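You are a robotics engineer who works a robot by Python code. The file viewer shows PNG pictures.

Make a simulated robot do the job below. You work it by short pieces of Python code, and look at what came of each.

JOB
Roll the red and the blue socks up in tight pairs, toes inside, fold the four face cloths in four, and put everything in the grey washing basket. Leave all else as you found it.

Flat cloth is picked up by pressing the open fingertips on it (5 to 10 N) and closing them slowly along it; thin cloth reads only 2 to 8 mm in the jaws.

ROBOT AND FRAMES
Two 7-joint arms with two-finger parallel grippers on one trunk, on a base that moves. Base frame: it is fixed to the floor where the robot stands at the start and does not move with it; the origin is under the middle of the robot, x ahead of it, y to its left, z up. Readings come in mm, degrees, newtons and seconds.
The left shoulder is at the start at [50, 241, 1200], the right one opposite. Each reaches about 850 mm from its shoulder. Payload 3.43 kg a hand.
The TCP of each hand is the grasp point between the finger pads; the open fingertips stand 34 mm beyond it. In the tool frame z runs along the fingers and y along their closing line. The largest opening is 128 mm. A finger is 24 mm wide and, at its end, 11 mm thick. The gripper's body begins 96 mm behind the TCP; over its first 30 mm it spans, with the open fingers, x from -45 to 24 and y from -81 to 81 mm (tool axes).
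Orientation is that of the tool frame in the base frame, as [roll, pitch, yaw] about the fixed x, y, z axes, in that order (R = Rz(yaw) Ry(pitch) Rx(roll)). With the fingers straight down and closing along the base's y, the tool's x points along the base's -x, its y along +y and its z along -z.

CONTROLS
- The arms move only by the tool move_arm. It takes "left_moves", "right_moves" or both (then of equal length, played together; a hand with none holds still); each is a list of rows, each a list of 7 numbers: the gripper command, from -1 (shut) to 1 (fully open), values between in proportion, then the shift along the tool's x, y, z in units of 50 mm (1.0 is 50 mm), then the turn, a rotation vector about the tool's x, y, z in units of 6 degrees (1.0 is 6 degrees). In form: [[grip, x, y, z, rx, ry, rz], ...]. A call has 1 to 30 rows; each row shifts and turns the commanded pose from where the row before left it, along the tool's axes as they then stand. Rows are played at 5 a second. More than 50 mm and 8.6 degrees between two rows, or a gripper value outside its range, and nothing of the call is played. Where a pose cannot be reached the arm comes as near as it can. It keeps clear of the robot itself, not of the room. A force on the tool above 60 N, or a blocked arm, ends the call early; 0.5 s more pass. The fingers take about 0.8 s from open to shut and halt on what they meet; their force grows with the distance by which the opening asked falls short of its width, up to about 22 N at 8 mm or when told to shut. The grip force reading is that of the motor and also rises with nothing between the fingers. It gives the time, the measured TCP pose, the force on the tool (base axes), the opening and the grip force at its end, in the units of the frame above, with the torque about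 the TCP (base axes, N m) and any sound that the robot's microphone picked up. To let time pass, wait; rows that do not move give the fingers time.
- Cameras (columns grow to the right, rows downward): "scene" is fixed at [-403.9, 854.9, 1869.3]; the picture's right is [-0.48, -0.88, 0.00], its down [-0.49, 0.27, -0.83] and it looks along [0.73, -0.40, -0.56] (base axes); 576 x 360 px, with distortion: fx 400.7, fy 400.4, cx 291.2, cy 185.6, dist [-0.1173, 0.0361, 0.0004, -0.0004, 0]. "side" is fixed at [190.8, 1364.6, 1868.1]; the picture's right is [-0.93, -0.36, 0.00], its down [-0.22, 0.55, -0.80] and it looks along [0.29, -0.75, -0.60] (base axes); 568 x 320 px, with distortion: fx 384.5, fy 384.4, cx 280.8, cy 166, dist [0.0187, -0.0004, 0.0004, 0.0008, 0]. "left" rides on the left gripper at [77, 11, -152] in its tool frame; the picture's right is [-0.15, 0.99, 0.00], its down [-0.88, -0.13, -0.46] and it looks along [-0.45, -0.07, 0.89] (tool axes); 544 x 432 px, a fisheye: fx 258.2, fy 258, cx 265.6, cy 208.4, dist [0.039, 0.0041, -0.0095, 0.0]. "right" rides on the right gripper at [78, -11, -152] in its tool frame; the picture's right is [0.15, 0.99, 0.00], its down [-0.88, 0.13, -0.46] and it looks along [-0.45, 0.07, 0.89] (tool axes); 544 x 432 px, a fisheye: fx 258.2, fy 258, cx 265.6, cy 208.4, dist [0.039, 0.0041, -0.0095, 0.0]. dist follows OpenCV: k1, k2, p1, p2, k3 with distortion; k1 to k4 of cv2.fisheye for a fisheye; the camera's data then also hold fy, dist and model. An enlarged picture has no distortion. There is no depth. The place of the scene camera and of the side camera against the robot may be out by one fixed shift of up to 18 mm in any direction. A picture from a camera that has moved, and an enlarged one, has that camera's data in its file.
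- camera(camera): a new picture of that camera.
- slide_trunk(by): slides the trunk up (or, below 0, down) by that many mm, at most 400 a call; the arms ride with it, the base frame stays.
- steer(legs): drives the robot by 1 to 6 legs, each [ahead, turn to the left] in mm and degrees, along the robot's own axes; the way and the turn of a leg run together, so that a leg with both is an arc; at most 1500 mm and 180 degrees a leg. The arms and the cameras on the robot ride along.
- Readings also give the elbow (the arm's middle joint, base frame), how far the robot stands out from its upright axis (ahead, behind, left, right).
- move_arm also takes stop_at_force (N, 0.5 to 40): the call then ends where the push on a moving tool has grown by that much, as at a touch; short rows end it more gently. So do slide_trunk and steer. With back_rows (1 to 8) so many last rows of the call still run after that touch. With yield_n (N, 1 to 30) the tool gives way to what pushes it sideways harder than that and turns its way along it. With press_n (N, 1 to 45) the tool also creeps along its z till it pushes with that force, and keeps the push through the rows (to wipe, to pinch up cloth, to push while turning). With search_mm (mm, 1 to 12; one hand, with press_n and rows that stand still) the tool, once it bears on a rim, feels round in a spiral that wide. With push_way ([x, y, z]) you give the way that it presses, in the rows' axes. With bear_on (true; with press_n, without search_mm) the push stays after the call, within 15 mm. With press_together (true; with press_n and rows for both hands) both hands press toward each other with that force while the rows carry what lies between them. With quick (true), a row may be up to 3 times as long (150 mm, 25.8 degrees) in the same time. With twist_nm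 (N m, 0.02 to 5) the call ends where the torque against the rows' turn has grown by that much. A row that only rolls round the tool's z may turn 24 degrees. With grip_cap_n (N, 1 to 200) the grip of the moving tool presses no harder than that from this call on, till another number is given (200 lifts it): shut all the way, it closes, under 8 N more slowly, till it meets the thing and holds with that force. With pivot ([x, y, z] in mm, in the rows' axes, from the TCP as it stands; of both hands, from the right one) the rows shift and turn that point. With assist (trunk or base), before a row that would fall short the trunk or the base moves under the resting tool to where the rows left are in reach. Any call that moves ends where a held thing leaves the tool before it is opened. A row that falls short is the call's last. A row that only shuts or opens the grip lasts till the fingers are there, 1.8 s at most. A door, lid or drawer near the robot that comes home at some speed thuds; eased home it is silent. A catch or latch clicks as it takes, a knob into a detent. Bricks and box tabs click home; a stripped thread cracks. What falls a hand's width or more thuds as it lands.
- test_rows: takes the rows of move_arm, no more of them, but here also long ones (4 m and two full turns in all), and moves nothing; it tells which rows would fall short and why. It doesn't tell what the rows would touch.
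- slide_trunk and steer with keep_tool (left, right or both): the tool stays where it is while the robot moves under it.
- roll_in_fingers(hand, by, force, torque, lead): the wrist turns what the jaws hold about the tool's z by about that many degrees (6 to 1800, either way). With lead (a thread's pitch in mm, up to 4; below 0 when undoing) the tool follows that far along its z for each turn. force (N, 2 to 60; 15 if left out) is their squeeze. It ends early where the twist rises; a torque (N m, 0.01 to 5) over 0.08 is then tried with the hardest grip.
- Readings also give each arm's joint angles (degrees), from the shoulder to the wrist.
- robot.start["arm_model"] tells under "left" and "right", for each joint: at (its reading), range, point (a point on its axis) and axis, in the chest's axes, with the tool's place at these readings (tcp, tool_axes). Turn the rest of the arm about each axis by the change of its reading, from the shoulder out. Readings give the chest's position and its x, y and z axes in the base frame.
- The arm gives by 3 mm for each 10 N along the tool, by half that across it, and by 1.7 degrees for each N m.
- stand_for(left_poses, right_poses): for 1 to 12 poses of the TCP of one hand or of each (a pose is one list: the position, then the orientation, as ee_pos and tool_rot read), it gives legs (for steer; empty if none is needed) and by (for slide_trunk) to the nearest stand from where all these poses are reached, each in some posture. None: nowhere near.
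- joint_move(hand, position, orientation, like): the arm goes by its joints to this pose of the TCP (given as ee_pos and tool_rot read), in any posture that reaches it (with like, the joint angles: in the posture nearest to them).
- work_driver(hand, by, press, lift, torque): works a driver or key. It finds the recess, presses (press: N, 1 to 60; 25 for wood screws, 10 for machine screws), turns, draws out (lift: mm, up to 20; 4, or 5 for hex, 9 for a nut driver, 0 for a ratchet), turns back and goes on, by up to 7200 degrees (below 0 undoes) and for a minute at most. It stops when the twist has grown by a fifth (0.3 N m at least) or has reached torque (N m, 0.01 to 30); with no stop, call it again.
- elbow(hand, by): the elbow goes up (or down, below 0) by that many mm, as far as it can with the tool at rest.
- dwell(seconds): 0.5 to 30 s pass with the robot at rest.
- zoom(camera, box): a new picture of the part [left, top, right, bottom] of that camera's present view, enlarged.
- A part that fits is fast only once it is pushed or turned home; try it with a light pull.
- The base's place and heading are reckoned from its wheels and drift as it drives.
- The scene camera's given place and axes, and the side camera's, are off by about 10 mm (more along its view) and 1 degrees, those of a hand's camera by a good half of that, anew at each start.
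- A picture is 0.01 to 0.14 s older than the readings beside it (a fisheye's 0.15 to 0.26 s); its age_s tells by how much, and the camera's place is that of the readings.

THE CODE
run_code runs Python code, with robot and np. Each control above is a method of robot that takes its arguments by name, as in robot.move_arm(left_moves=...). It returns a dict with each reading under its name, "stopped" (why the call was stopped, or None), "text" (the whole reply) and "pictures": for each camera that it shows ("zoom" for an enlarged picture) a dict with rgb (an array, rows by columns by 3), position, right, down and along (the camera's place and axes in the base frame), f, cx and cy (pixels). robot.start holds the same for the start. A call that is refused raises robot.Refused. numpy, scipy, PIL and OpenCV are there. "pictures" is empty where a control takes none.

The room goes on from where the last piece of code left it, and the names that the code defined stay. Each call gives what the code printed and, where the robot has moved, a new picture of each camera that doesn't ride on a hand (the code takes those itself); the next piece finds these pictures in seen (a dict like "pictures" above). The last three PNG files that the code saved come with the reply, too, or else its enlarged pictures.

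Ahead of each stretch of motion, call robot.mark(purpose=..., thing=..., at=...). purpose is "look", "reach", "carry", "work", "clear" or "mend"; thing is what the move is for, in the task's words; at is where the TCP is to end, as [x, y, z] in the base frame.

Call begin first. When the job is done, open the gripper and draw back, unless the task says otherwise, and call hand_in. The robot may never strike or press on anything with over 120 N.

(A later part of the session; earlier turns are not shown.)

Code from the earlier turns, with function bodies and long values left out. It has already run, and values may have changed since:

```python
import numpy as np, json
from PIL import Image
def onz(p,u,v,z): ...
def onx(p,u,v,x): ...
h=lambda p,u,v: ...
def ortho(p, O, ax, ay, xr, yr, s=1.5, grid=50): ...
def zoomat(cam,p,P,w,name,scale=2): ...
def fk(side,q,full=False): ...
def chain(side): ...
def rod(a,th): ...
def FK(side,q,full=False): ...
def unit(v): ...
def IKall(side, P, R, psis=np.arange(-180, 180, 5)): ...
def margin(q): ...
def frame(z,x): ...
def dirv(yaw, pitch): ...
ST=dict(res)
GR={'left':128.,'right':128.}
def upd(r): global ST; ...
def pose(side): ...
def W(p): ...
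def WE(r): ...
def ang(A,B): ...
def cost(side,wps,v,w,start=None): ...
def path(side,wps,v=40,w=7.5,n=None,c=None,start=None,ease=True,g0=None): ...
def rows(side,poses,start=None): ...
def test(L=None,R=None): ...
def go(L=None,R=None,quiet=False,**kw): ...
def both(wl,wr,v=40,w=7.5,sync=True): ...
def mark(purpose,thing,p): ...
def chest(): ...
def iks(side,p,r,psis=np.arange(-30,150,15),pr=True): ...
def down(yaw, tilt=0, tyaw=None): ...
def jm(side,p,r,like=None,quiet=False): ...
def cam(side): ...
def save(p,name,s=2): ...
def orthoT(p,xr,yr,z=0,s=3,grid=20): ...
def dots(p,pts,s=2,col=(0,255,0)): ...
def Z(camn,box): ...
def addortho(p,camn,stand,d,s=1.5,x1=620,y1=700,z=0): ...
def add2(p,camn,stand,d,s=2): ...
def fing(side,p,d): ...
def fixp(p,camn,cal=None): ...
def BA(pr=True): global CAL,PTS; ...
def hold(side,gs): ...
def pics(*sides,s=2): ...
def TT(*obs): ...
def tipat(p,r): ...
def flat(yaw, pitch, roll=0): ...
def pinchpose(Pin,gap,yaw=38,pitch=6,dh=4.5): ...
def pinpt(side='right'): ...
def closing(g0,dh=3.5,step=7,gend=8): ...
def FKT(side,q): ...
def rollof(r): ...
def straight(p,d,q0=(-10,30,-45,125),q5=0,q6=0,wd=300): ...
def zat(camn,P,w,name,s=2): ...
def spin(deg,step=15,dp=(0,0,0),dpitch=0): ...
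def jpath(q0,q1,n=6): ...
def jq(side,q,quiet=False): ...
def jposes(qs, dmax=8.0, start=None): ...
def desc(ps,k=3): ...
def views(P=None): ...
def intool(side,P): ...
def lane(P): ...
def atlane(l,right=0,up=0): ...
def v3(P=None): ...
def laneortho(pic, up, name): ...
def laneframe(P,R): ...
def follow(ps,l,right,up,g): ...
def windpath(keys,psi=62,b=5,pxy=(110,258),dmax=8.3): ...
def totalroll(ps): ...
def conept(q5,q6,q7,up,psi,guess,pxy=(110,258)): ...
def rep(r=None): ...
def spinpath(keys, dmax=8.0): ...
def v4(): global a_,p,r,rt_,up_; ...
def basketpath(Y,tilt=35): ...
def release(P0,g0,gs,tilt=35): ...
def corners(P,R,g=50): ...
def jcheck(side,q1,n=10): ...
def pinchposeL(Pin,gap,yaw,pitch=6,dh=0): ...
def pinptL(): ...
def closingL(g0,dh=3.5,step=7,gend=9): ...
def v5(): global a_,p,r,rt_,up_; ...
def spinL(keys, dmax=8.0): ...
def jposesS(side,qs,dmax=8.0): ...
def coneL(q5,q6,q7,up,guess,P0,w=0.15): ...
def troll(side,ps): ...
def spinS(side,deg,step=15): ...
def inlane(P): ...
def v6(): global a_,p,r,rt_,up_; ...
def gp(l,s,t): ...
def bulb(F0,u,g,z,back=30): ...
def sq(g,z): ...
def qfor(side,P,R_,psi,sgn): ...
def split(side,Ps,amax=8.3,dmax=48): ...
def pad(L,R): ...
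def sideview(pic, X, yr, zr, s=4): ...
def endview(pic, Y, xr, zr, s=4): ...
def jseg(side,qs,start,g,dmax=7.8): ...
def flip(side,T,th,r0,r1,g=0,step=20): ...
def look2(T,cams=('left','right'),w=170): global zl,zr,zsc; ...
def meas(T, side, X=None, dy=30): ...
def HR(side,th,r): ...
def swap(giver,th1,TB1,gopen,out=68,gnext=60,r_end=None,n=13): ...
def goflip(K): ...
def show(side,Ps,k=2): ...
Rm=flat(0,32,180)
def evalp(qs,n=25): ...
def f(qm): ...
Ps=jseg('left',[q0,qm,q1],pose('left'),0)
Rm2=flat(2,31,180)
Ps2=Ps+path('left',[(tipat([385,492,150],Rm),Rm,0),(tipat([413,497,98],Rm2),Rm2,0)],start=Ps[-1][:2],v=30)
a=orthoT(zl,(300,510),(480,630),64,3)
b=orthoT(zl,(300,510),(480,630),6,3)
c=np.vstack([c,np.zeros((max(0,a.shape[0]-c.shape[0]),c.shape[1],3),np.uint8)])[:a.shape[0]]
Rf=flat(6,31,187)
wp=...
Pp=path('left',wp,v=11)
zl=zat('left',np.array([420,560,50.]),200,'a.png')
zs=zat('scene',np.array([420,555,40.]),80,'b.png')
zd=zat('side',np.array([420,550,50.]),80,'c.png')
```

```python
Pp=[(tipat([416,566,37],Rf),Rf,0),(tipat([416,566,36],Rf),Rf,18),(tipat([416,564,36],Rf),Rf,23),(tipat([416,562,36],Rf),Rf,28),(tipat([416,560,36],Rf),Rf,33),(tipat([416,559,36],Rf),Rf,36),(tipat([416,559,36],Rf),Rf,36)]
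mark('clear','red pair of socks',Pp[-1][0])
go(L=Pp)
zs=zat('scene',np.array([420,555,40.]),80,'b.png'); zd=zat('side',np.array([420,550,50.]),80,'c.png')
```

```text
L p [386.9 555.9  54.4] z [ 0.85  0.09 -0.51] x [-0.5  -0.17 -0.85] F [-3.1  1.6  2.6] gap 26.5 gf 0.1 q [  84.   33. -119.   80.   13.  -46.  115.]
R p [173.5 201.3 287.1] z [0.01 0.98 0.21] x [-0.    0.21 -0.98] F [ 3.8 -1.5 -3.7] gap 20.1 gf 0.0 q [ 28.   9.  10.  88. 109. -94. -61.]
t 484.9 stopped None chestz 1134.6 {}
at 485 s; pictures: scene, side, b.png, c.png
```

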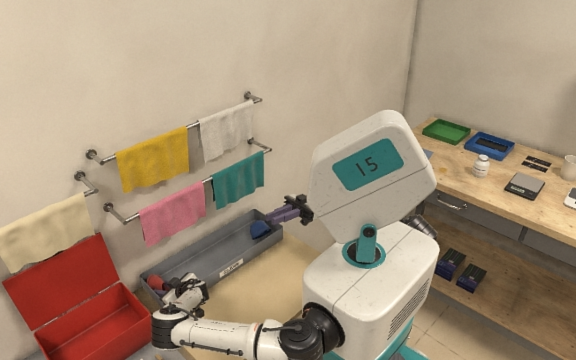

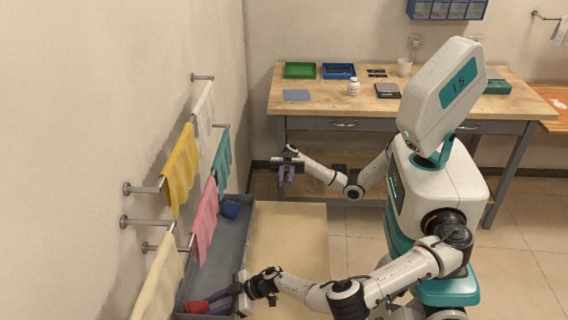

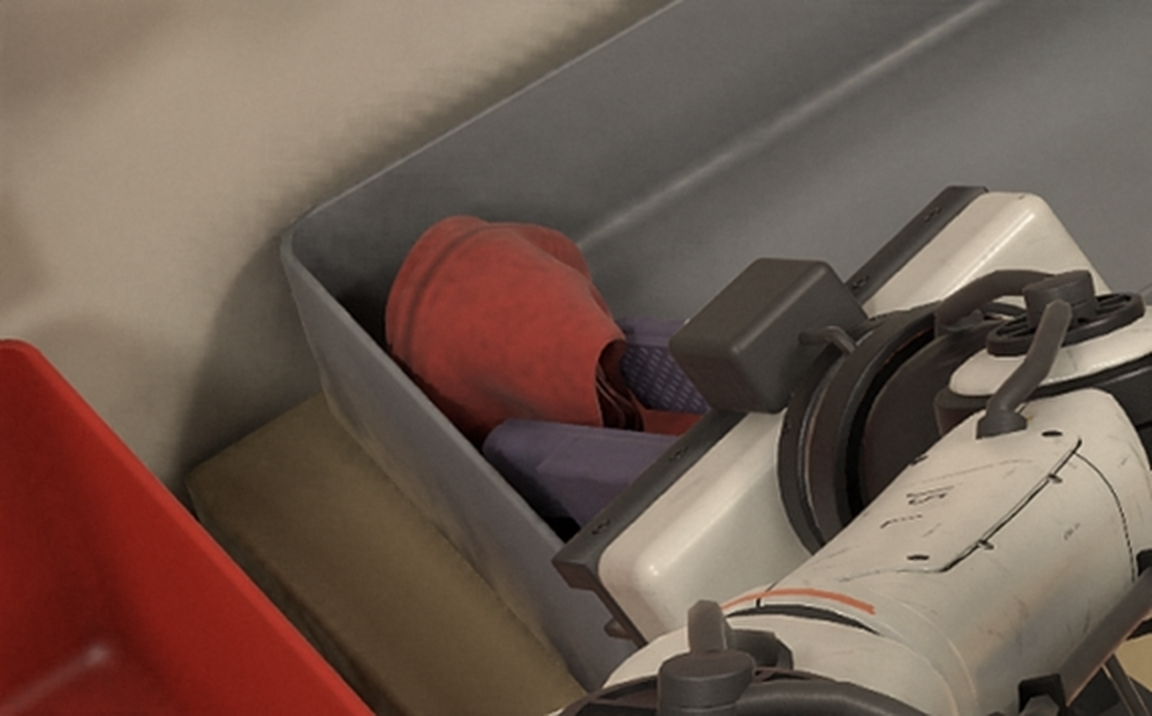

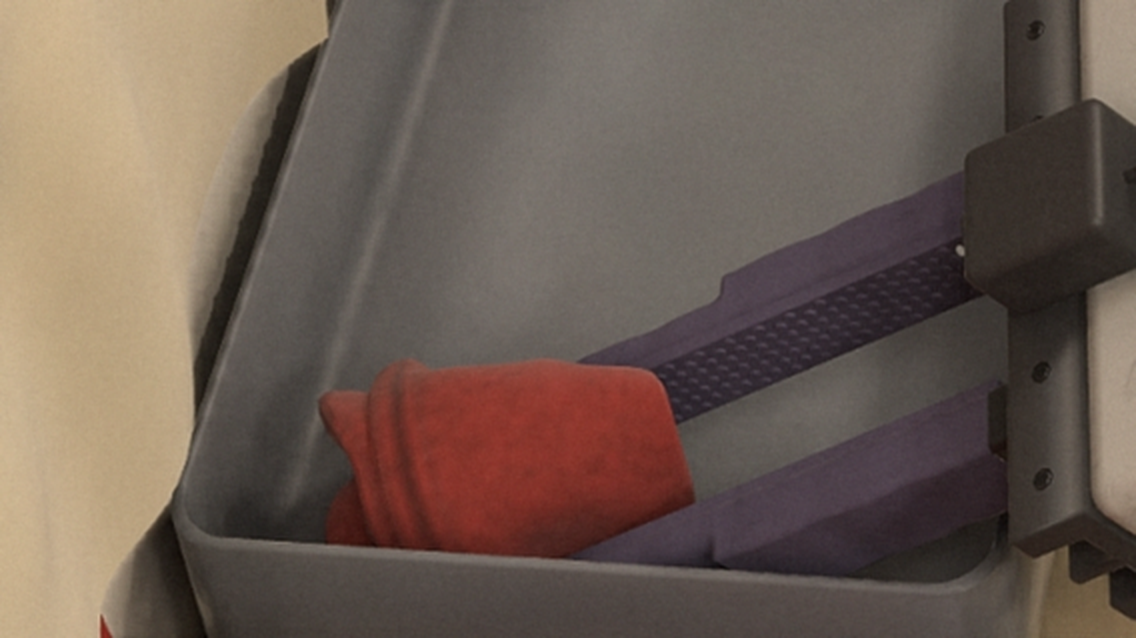

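```python
GR['left']=36
p,r=pose('left')
Pp=[(p-r[:,2]*d+[0,0,u],r,36) for d,u in ((3,0),(10,0),(20,1),(32,2),(46,4),(62,8),(80,16),(98,28),(110,40))]
mark('clear','red pair of socks',Pp[-1][0])
go(L=Pp)
zl=zat('left',np.array([420,560,40.]),150,'a.png'); zs=zat('scene',np.array([420,555,40.]),70,'b.png'); zd=zat('side',np.array([420,550,50.]),70,'c.png')
```

```text
L p [293.  546.1 151.1] z [ 0.85  0.09 -0.51] x [-0.5  -0.17 -0.85] F [-3.3  1.7  1.6] gap 35.4 gf 0.1 q [  98.   45. -120.  113.   20.  -64.  111.]
R p [173.6 201.3 286.9] z [0.   0.98 0.21] x [-0.    0.21 -0.98] F [ 5.1 -1.7 -4.2] gap 20.1 gf 0.0 q [ 28.   8.  10.  89. 109. -94. -60.]
t 487.6 stopped None chestz 1131.5 {}
at 488 s; pictures: scene, side, a.png, b.png, c.png
```

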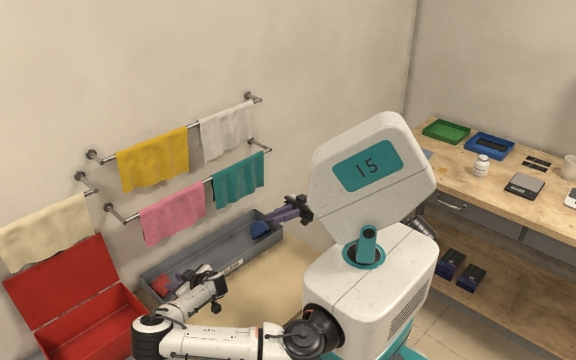

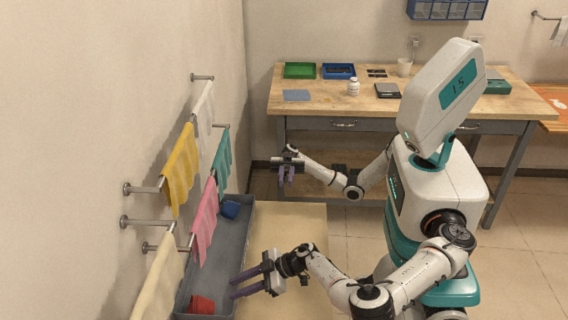

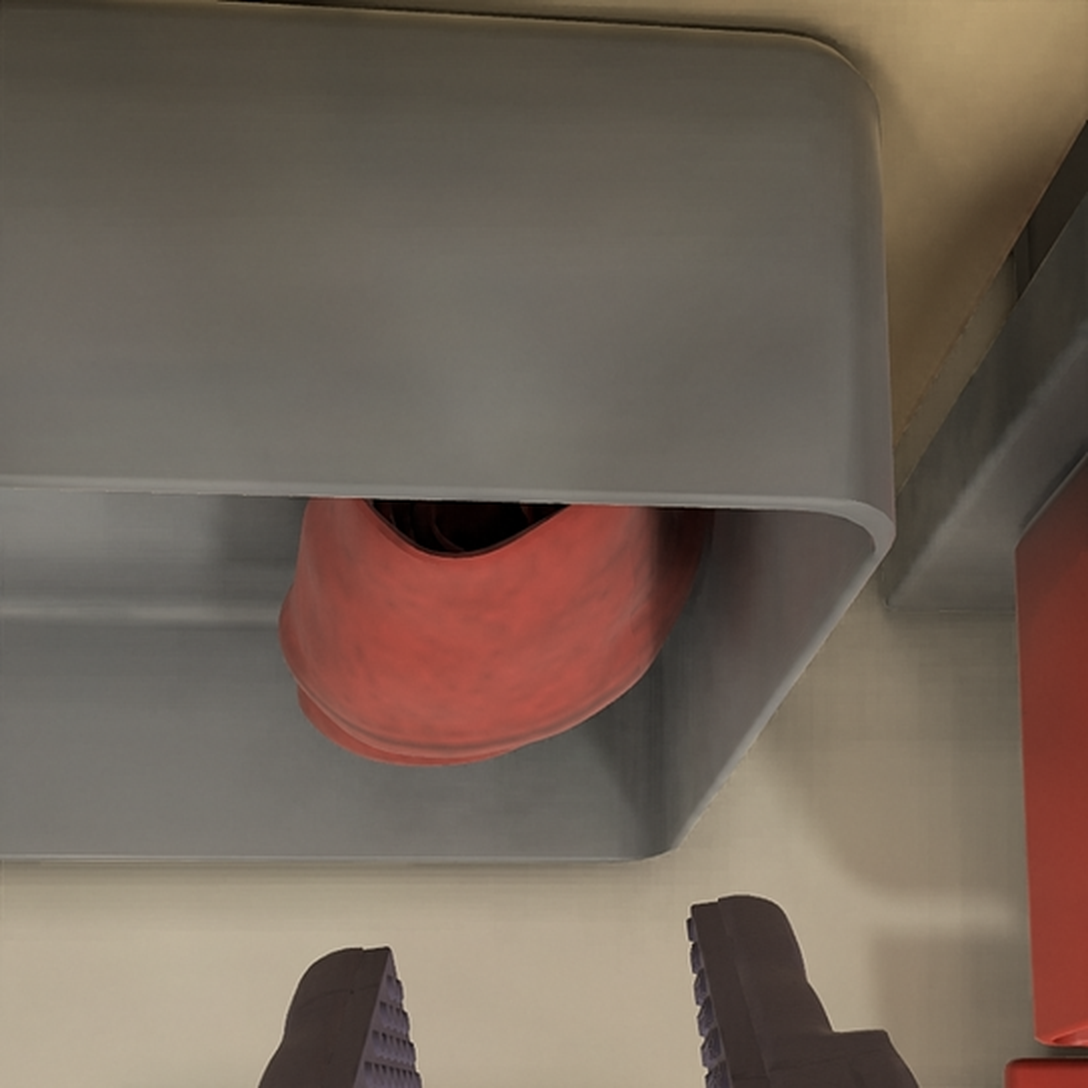

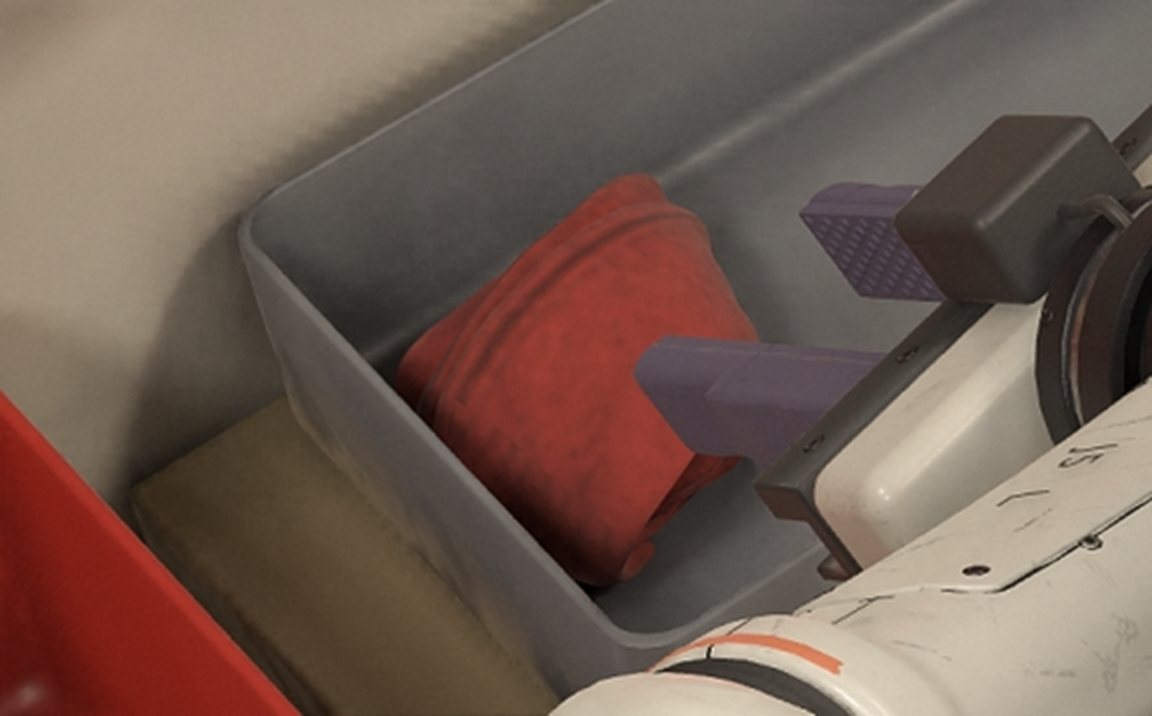

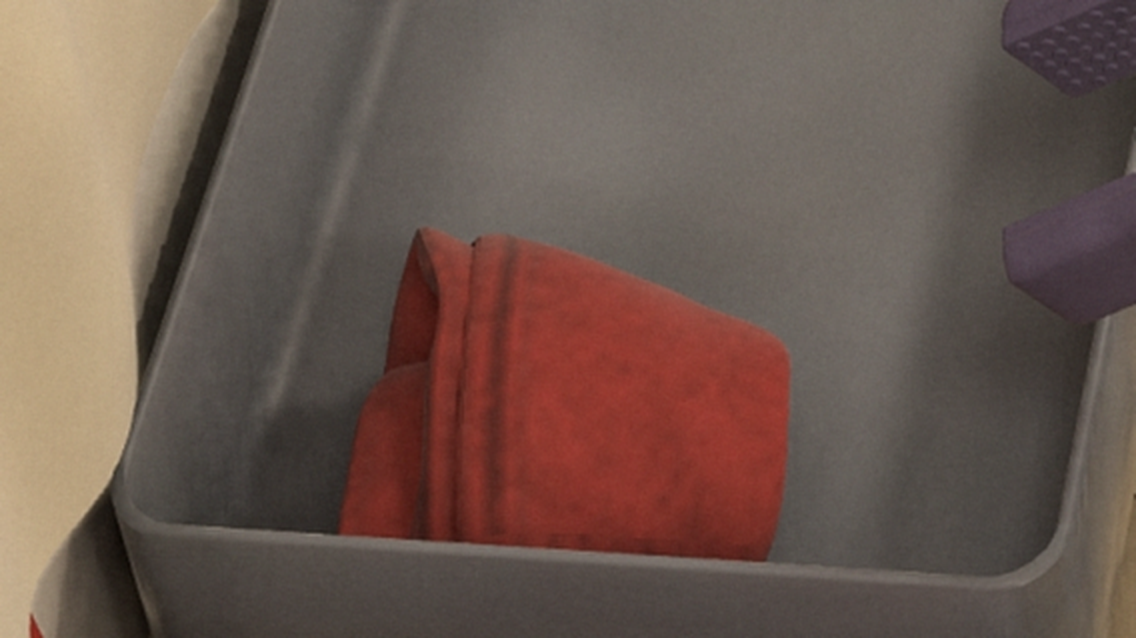

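```python
a=orthoT(zs,(340,500),(480,620),40,4); b=orthoT(zd,(340,500),(480,620),40,4)
c=sideview(zl,450,(480,620),(-20,140),4)
Image.fromarray(np.hstack([a,b,c])).save('d.png')
zs2=zat('scene',np.array([410,100,30.]),65,'b.png'); zd2=zat('side',np.array([410,100,30.]),60,'c.png')
```

```text
at 488 s; pictures: d.png, b.png, c.png
```

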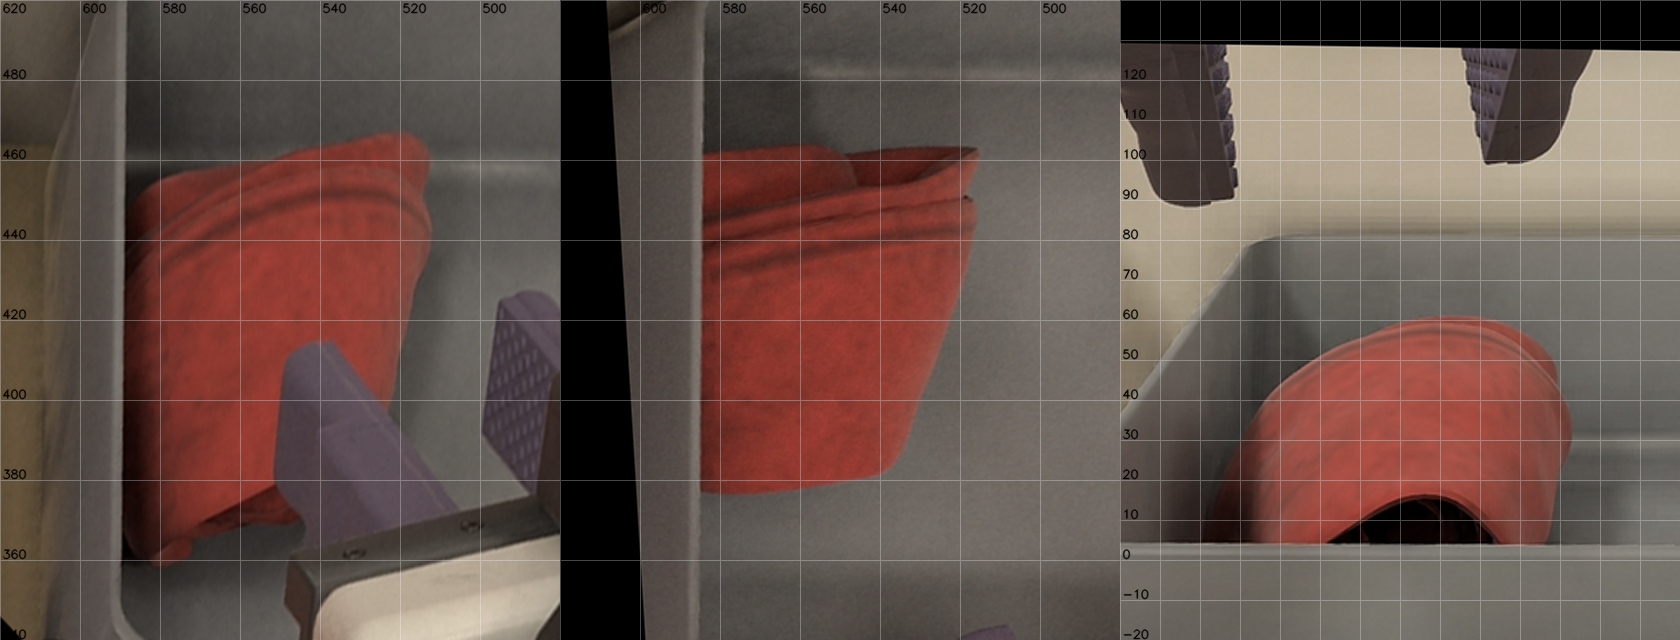

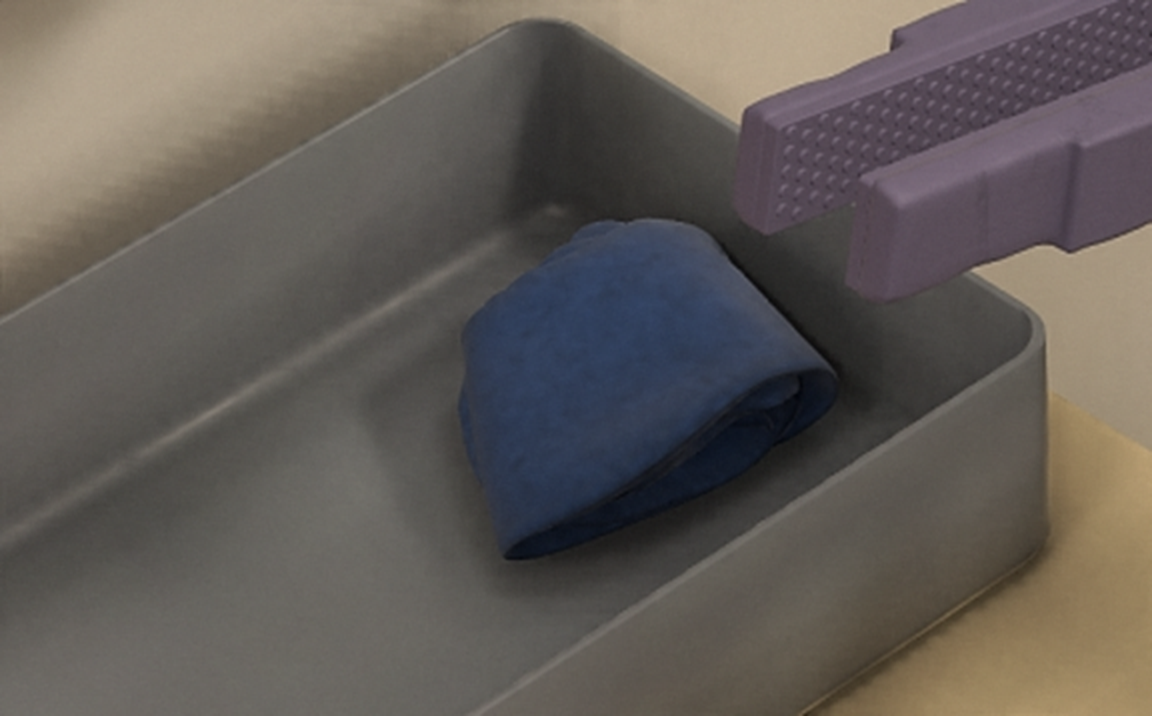

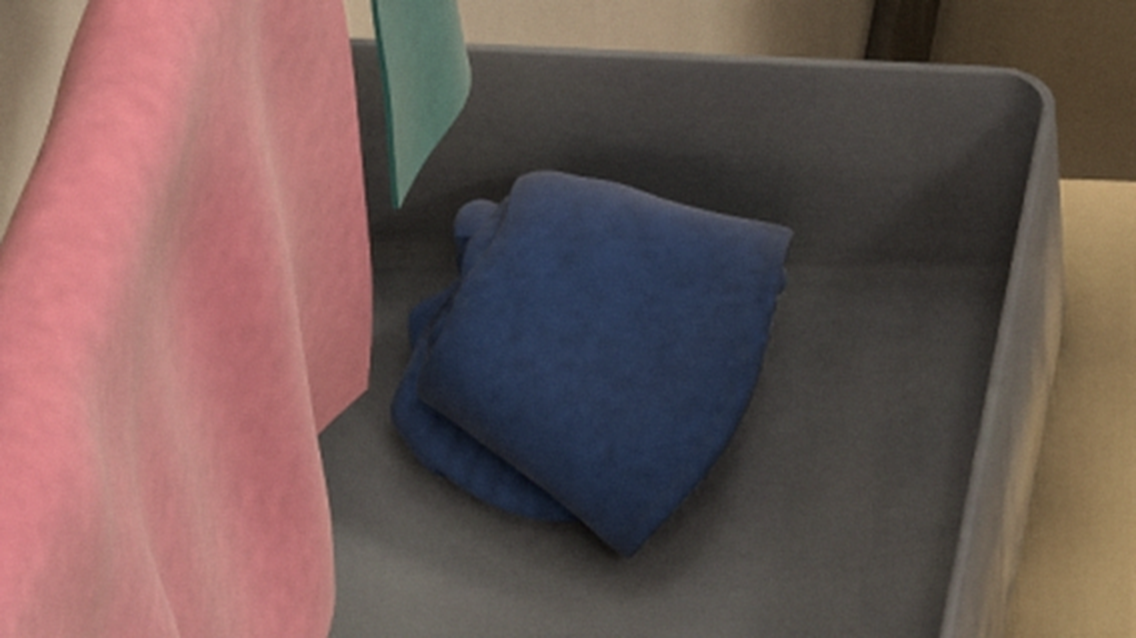

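```python
print('corner',TT((zs2,508,556),(zd2,627,555)))
print('fold inner',TT((zs2,463,350),(zd2,418,398)))
print('tail fold heel end',TT((zs2,836,378),(zd2,792,232)))
a=orthoT(zs2,(330,490),(20,180),22,4); b=orthoT(zd2,(330,490),(20,180),22,4)
Image.fromarray(np.hstack([a,b])).save('d.png')
Rg=flat(-30,55,0)
iks('right',tipat([395,135,12],Rg),Rg,np.arange(0,105,15))
Ra=flat(-25,48,0); iks('right',tipat([335,160,110],Ra),Ra,np.arange(0,105,15))
```

```text
corner (array([395. , 139.4,   2.5]), [0.9, 0.9])
fold inner (array([445.6, 107.7,  16.7]), [1.3, 1.3])
tail fold heel end (array([369.8,  54.8,  19.9]), [0.1, 0.1])
right [378.11 144.75  39.85]
    0 [  46.  -12.   -6.   57.  -28.  -78. -138.] elb [-28. 146. 181.] m 11
    0 [ 46. -12.  -6.  57. 152.  78.  42.] elb [-28. 146. 181.] m 11
    15 [  48.   -6.  -19.   57.  -16.  -80. -131.] elb [-19. 114. 183.] m 17
    30 [  51.    1.  -33.   57.   -4.  -82. -124.] elb [ -8.  84. 193.] m 24
    45 [  55.    6.  -46.   57.    8.  -81. -116.] elb [  4.  58. 211.] m 29
    60 [  61.   10.  -60.   57.   20.  -79. -109.] elb [ 16.  39. 235.] m 33
    60 [  61.   10.  -60.   57. -160.   79.   71.] elb [ 16.  39. 235.] m 4
    75 [  67.   13.  -75.   57.   32.  -76. -103.] elb [ 27.  26. 263.] m 36
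    75 [  67.   13.  -75.   57. -148.   76.   77.] elb [ 27.  26. 263.] m 16
    90 [ 74.  14. -90.  57.  44. -72. -97.] elb [ 37.  22. 295.] m 37
    90 [  74.   14.  -90.   57. -136.   72.   83.] elb [ 37.  22. 295.] m 28
right [314.38 169.61 135.27]
    0 [  35.  -16.  -12.   89.  -33.  -92. -149.] elb [-71. 167. 146.] m 7
    0 [ 35. -16. -12.  89. 147.  92.  31.] elb [-71. 167. 146.] m 7
    15 [  39.   -6.  -23.   89.  -22.  -97. -139.] elb [-52. 118. 148.] m 17
    15 [ 39.  -6. -23.  89. 158.  97.  41.] elb [-52. 118. 148.] m 6
    30 [  43.    3.  -33.   89.   -9. -100. -129.] elb [-33.  72. 163.] m 15
    45 [  50.   11.  -45.   89.    3. -101. -118.] elb [-14.  32. 190.] m 14
    60 [  58.   17.  -58.   89.   15.  -99. -107.] elb [  4.   1. 227.] m 16
    75 [ 68.  22. -72.  89.  27. -95. -97.] elb [ 19. -20. 273.] m 20
    75 [  68.   22.  -72.   89. -153.   95.   83.] elb [ 19. -20. 273.] m 11
    90 [ 79.  23. -87.  89.  38. -89. -88.] elb [ 30. -29. 323.] m 26
    90 [  79.   23.  -87.   89. -142.   89.   92.] elb [ 30. -29. 323.] m 22
at 488 s; pictures: d.png
```

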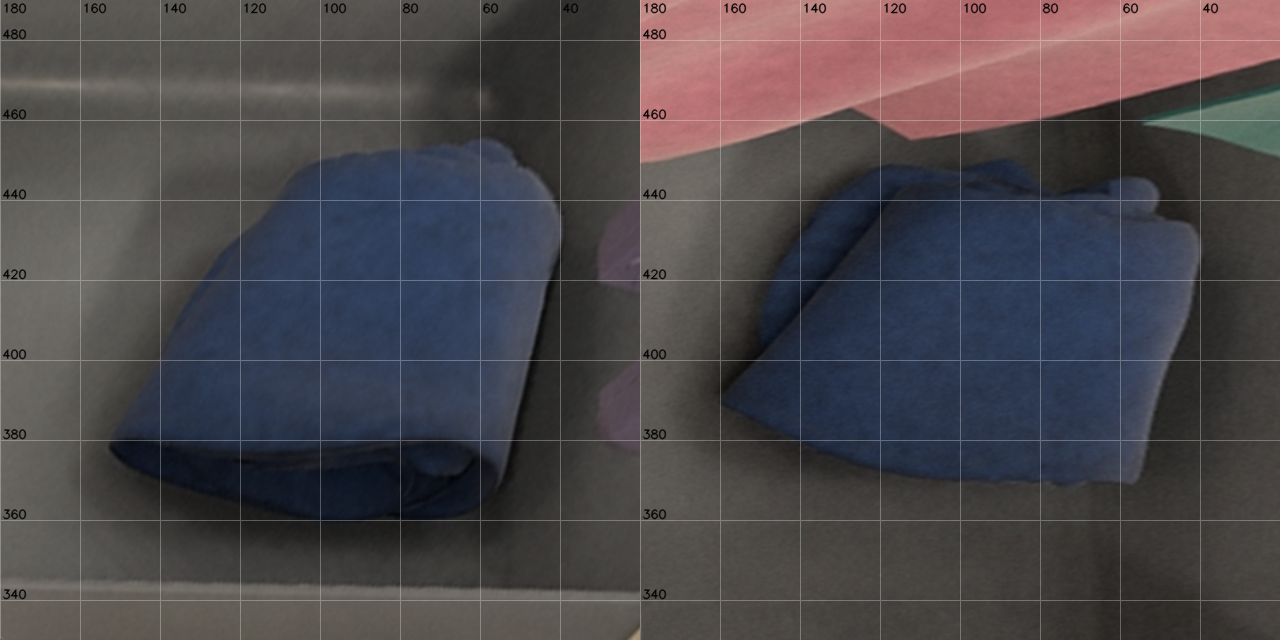

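```python
Ra=flat(-25,46,0); Pa=tipat([335,158,100],Ra)
q1=qfor('right',Pa,Ra,45,-1); print(q1.round())
jcheck('right',q1)
GR['right']=44
Ps=jposesS('right',[np.array(ST['right_joint angles']),q1]); print(len(Ps)); test(R=Ps)
```

```text
[  48.   11.  -46.   90.    0.  -99. -117.]
0.0 [174. 201. 287.] minZ 153.0 maxX 248.0 minY 40.0 elb [-97.  27. 116.]
0.1 [184. 236. 250.] minZ 148.0 maxX 260.0 minY 60.0 elb [-87.  27. 122.]
0.2 [193. 259. 210.] minZ 139.0 maxX 270.0 minY 65.0 elb [-79.  28. 128.]
0.3 [203. 271. 172.] minZ 136.0 maxX 278.0 minY 68.0 elb [-70.  28. 134.]
0.4 [214. 272. 138.] minZ 95.0 maxX 284.0 minY 70.0 elb [-62.  29. 140.]
0.5 [228. 264. 110.] minZ 63.0 maxX 290.0 minY 73.0 elb [-54.  29. 147.]
0.6 [243. 248.  91.] minZ 43.0 maxX 301.0 minY 80.0 elb [-47.  30. 153.]
0.7 [261. 228.  83.] minZ 37.0 maxX 309.0 minY 92.0 elb [-40.  30. 160.]
0.8 [280. 206.  86.] minZ 40.0 maxX 323.0 minY 109.0 elb [-33.  30. 167.]
0.9 [298. 185. 100.] minZ 59.0 maxX 341.0 minY 122.0 elb [-27.  30. 174.]
1.0 [314. 168. 124.] minZ 92.0 maxX 358.0 minY 121.0 elb [-21.  30. 181.]
19
test 19 rows: every row is in reach
at 488 s; pictures: scene, side
```

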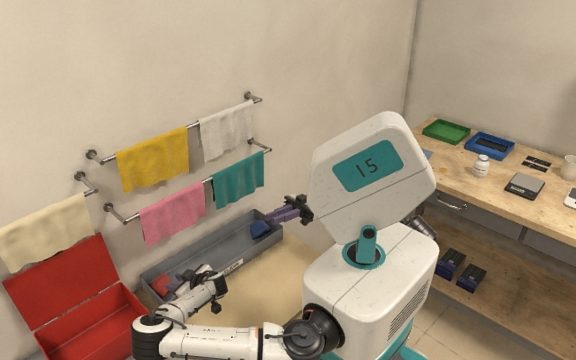

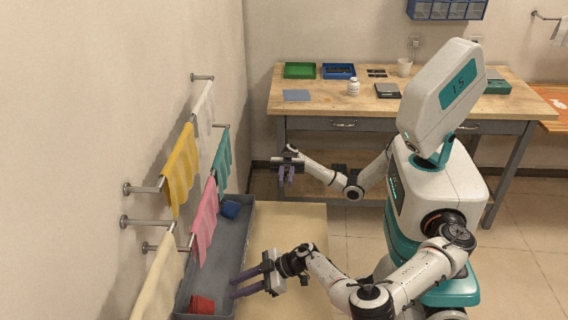

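```python
p0,r0=pose('right'); n=len(Ps)
u=np.linspace(0,1,n+1)[1:]; u=u*u*(3-2*u)*0.5+u*0.5
Ps3=[(p0+(Pa-p0)*x+np.array([-10,10,10])*np.sin(np.pi*x),R_,20+24*x) for x,(P,R_,g) in zip(u,Ps)]
Ps3[-1]=(Pa,Ra,44); print(ang(Ps3[-2][1],Ra))
show('right',Ps3)
t=test(R=Ps3)
if 'every row' in t:
    mark('mend','blue pair of socks',Pa); go(R=Ps3)
    zr=zat('right',np.array([405,100,20.]),170,'a.png')
```

```text
7.299828218580124
[177. 235. 286.] z [0.01 1.   0.08] x [ 0.05  0.08 -1.  ] minZ 167.0 maxX 253.0 maxY 236.0
[186. 234. 266.] z [ 0.01  0.99 -0.17] x [ 0.18 -0.17 -0.97] minZ 192.0 maxX 263.0 maxY 237.0
[199. 231. 244.] z [ 0.03  0.92 -0.4 ] x [ 0.31 -0.39 -0.87] minZ 216.0 maxX 273.0 maxY 240.0
[215. 226. 220.] z [ 0.08  0.79 -0.6 ] x [ 0.43 -0.57 -0.7 ] minZ 198.0 maxX 283.0 maxY 240.0
[234. 217. 195.] z [ 0.14  0.64 -0.76] x [ 0.55 -0.69 -0.48] minZ 174.0 maxX 292.0 maxY 238.0
[255. 206. 170.] z [ 0.22  0.45 -0.87] x [ 0.64 -0.74 -0.22] minZ 151.0 maxX 306.0 maxY 233.0
[278. 193. 146.] z [ 0.31  0.25 -0.92] x [ 0.69 -0.72  0.04] minZ 131.0 maxX 315.0 maxY 226.0
[300. 180. 125.] z [ 0.42  0.05 -0.91] x [ 0.72 -0.63  0.3 ] minZ 110.0 maxX 329.0 maxY 246.0
[320. 168. 109.] z [ 0.53 -0.14 -0.84] x [ 0.7  -0.49  0.52] minZ 97.0 maxX 346.0 maxY 270.0
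[335. 158. 100.] z [ 0.63 -0.29 -0.72] x [ 0.65 -0.3   0.69] minZ 92.0 maxX 358.0 maxY 290.0
test 19 rows: every row is in reach
L p [293.2 546.  150.9] z [ 0.85  0.09 -0.51] x [-0.5  -0.17 -0.85] F [-3.5  2.2  1.9] gap 35.4 gf 0.2 q [  98.   45. -120.  113.   20.  -64.  111.]
R p [313.7 168.1 125.3] z [ 0.63 -0.3  -0.71] x [ 0.65 -0.3   0.7 ] F [ 1.1 -0.5  2.7] gap 42.8 gf 0.1 q [ 64.  21. -69.  90.  20. -95. -99.]
t 491.7 stopped None chestz 1130.7 {}
at 492 s; pictures: scene, side, a.png
```

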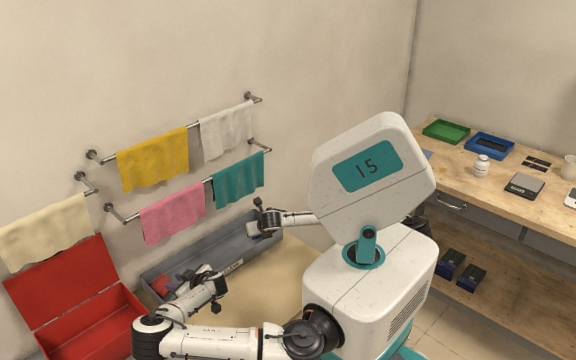

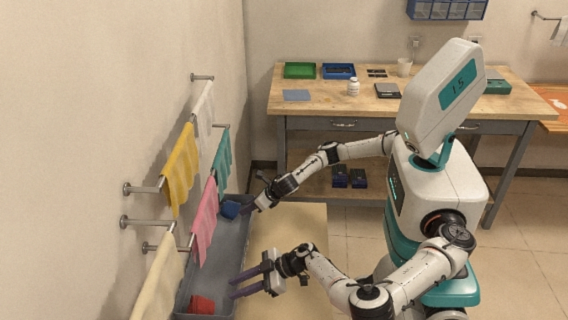

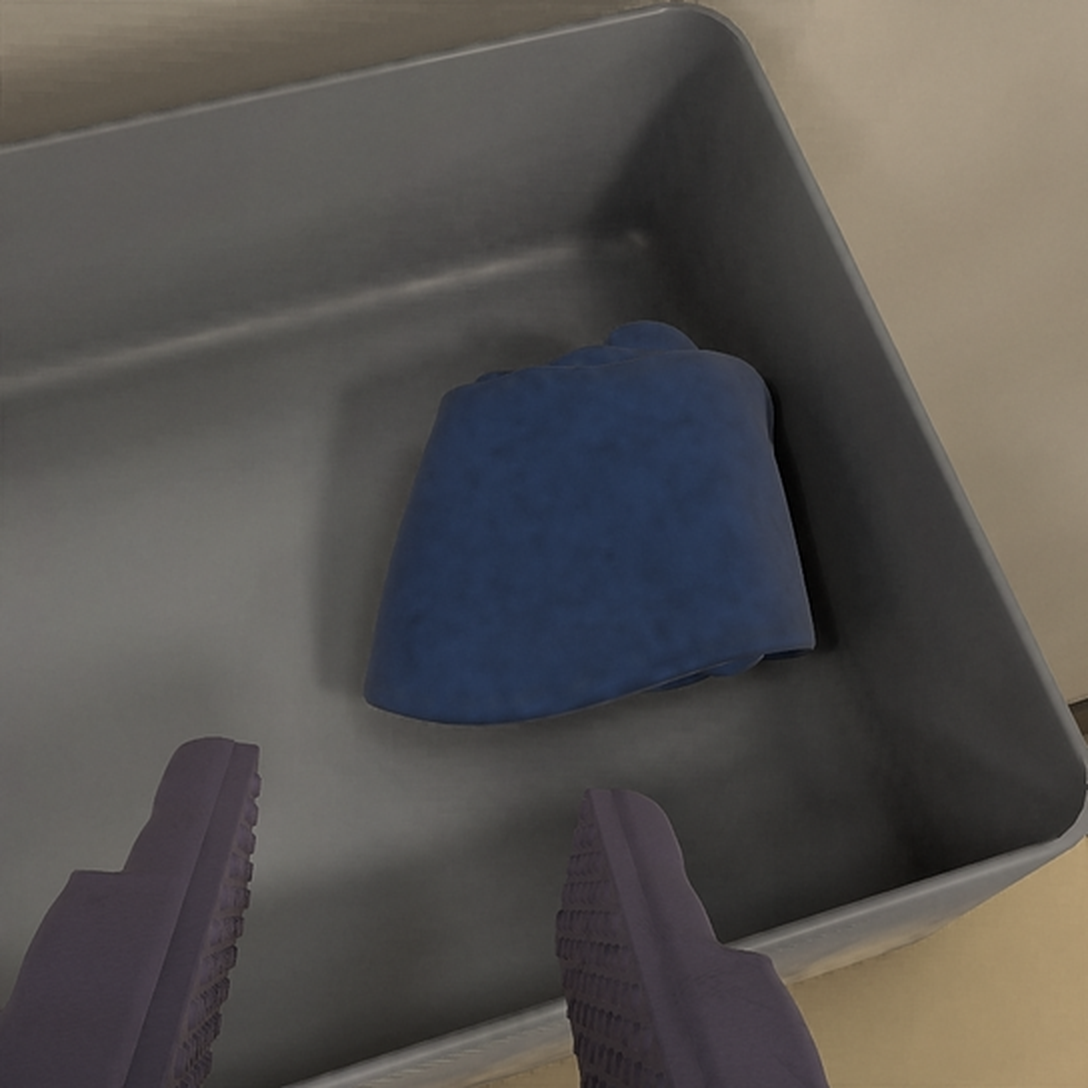

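```python
print('corner',TT((zr,366,698),(zs2,506,554),(zd2,627,555)),TT((zr,366,698),(zd2,627,555)),TT((zr,366,698),(zs2,506,554)))
print('fold inner',TT((zr,443,397),(zd2,418,398)))
print('tail fold heel end',TT((zr,815,645),(zs2,836,378),(zd2,792,232)))
print('nub',TT((zr,650,322),(zd2,470,203),(zs2,600,224)))
a=orthoT(zr,(330,490),(20,180),22,4); b=sideview(zs2,378,(20,180),(-40,120),4)
Image.fromarray(np.hstack([a,b])).save('d.png')
```

```text
corner (array([398.7, 136.5,   0.5]), [3.8, 0.3, 3.6]) (array([398.6, 136.5,   0.8]), [3.7, 3.7]) (array([404.5, 133.3,  -5.3]), [0.9, 0.9])
fold inner (array([450.4, 104.3,  19. ]), [7.3, 7.3])
tail fold heel end (array([375.7,  46.2,  14.4]), [6.3, 3.3, 4.7])
nub (array([443.6,  62.9,  36.4]), [8.2, 4.7, 3.6])
at 492 s; pictures: d.png
```

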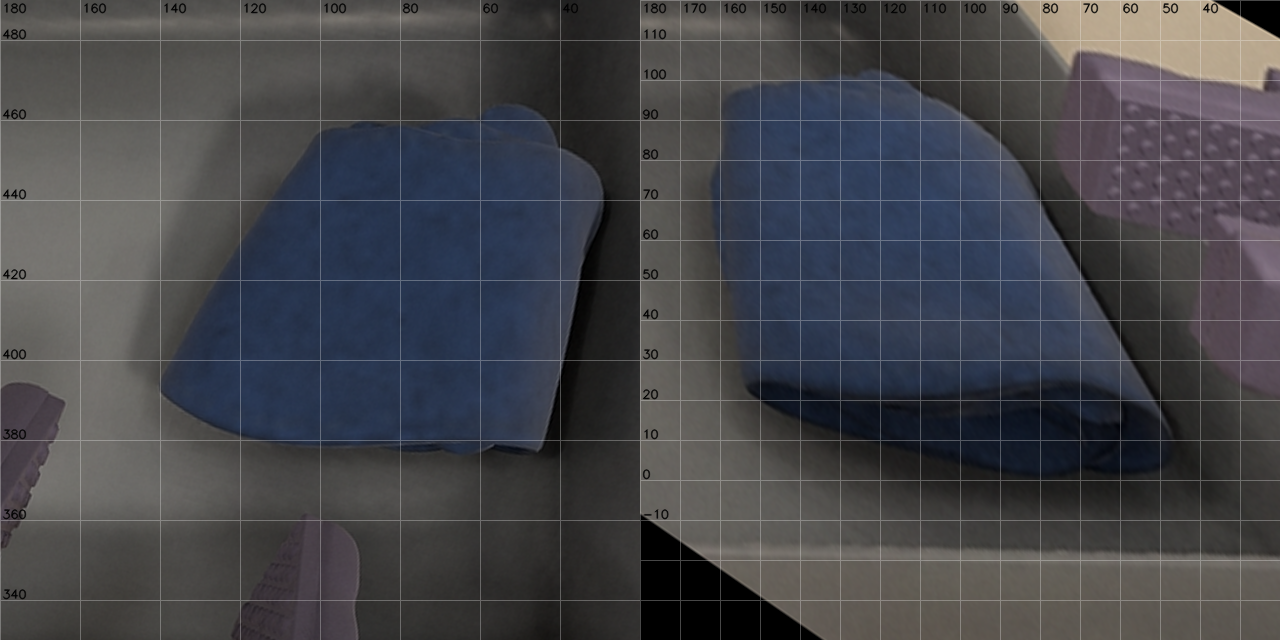

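```python
dF=dirv(-31,0); nF=np.array([-dF[1],dF[0],0])
Rg=rod(dF,np.radians(-12))@flat(-31,55,0)
def rear(C,R_,g,sy=1): return np.array(C,float)-34*R_[:,2]-sy*g/2*R_[:,1]+12*R_[:,0]
C=np.array([394.5,106,17.])
print(Rg.round(2),'front corner',(C-44*Rg[:,1]).round(1))
c=corners(rear(C,Rg,44),Rg); print(c[-8:].round())
wp=[(rear(C-dF*14+[0,0,48],Rg,44),Rg,44),(rear(C-dF*2+[0,0,20],Rg,44),Rg,44)]
Pp=path('right',wp,v=25); test(R=Pp)
mark('mend','blue pair of socks',rear(C,Rg,44)); go(R=Pp,quiet=True)
Pp=[(rear(C+[0,0,z],Rg,44),Rg,44) for z in (15,10,6,3,0)]
go(R=Pp,stop_at_force=6)
p,r=pose('right'); print('corner',p+34*r[:,2]+22*r[:,1]-12*r[:,0])
zr=zat('right',np.array([405,115,20.]),130,'a.png'); zd=zat('side',np.array([410,115,30.]),50,'b.png')
```

```text
[[ 0.76 -0.5   0.4 ]
 [-0.32 -0.84 -0.44]
 [ 0.56  0.21 -0.8 ]] front corner [416.7 142.9   7.9]
[[338. 209.  94.]
 [322. 226. 125.]
 [318. 176. 102.]
 [302. 193. 133.]
 [439. 190. 204.]
 [423. 208. 236.]
 [407. 136. 217.]
 [391. 154. 249.]]
test 6 rows: every row is in reach
L p [292.9 546.  151. ] z [ 0.85  0.09 -0.51] x [-0.5  -0.17 -0.85] F [-3.6  1.7  1.5] gap 35.4 gf 0.1 q [  98.   45. -120.  113.   20.  -64.  111.]
R p [401.6 135.8  49.1] z [ 0.4  -0.44 -0.8 ] x [ 0.76 -0.32  0.56] F [-0.9 -0.3  6.4] gap 42.8 gf 0.0 q [  72.   -4.  -69.   24.   26.  -75. -118.]
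t 495.2 stopped stopped in row 5 (right hand): the force on the tool changed by as much as was asked; the commanded pose now lies on the row's line, as far along as the tool got chestz 1130.7 {'stopped in row 5 (right hand)': "the force on the tool changed by as much as was asked; the commanded pose now lies on the row's line, as far along as the tool got"}
corner [395.11 106.14  19.77]
at 496 s; pictures: scene, side, a.png, b.png
```

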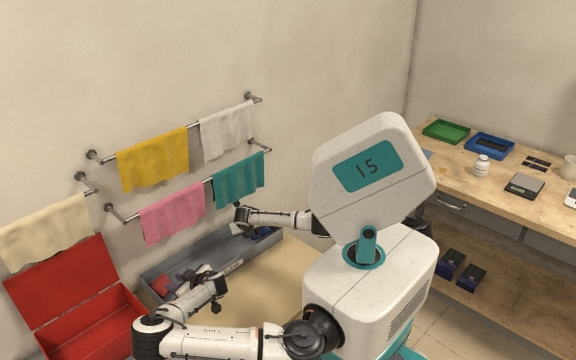

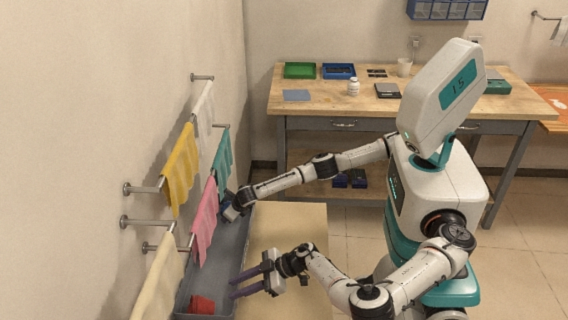

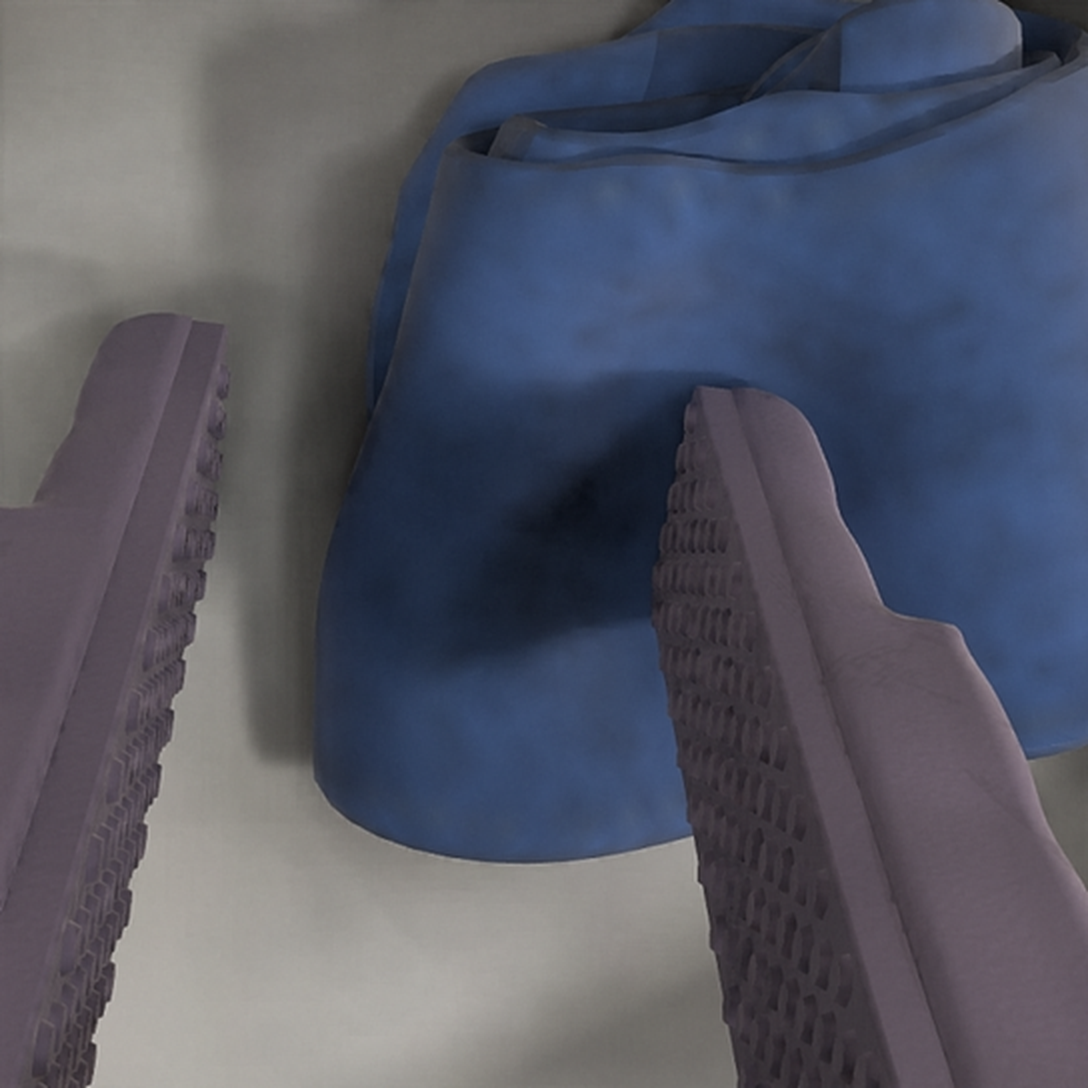

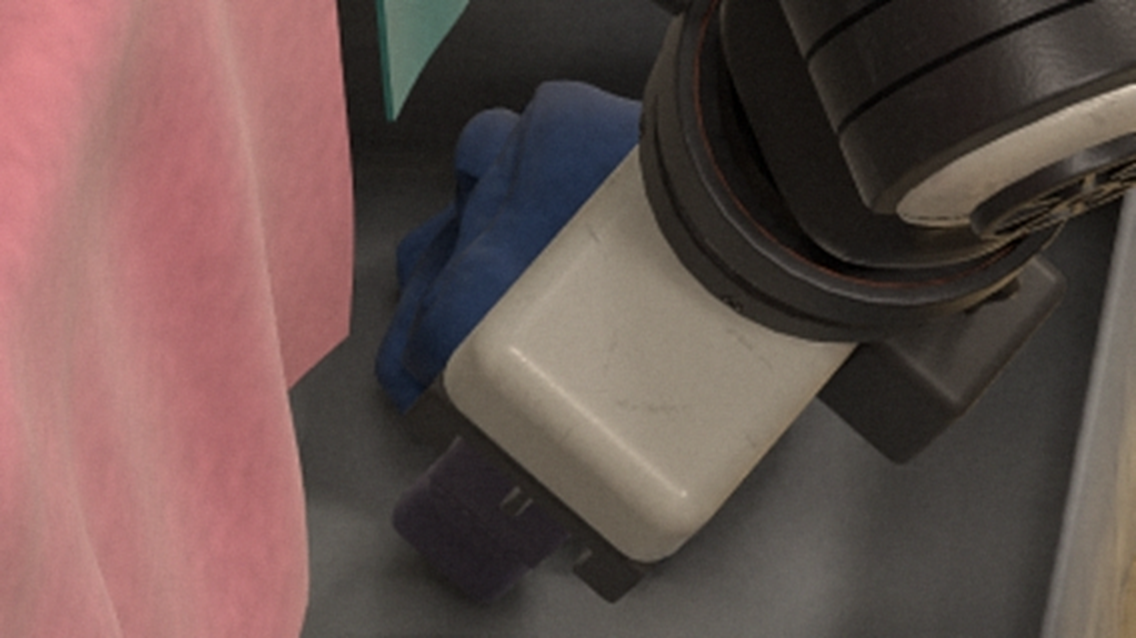

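```python
zs=zat('scene',np.array([390,170,260.]),110,'a.png'); zd=zat('side',np.array([390,170,260.]),100,'b.png')
```

```text
at 496 s; pictures: a.png, b.png
```

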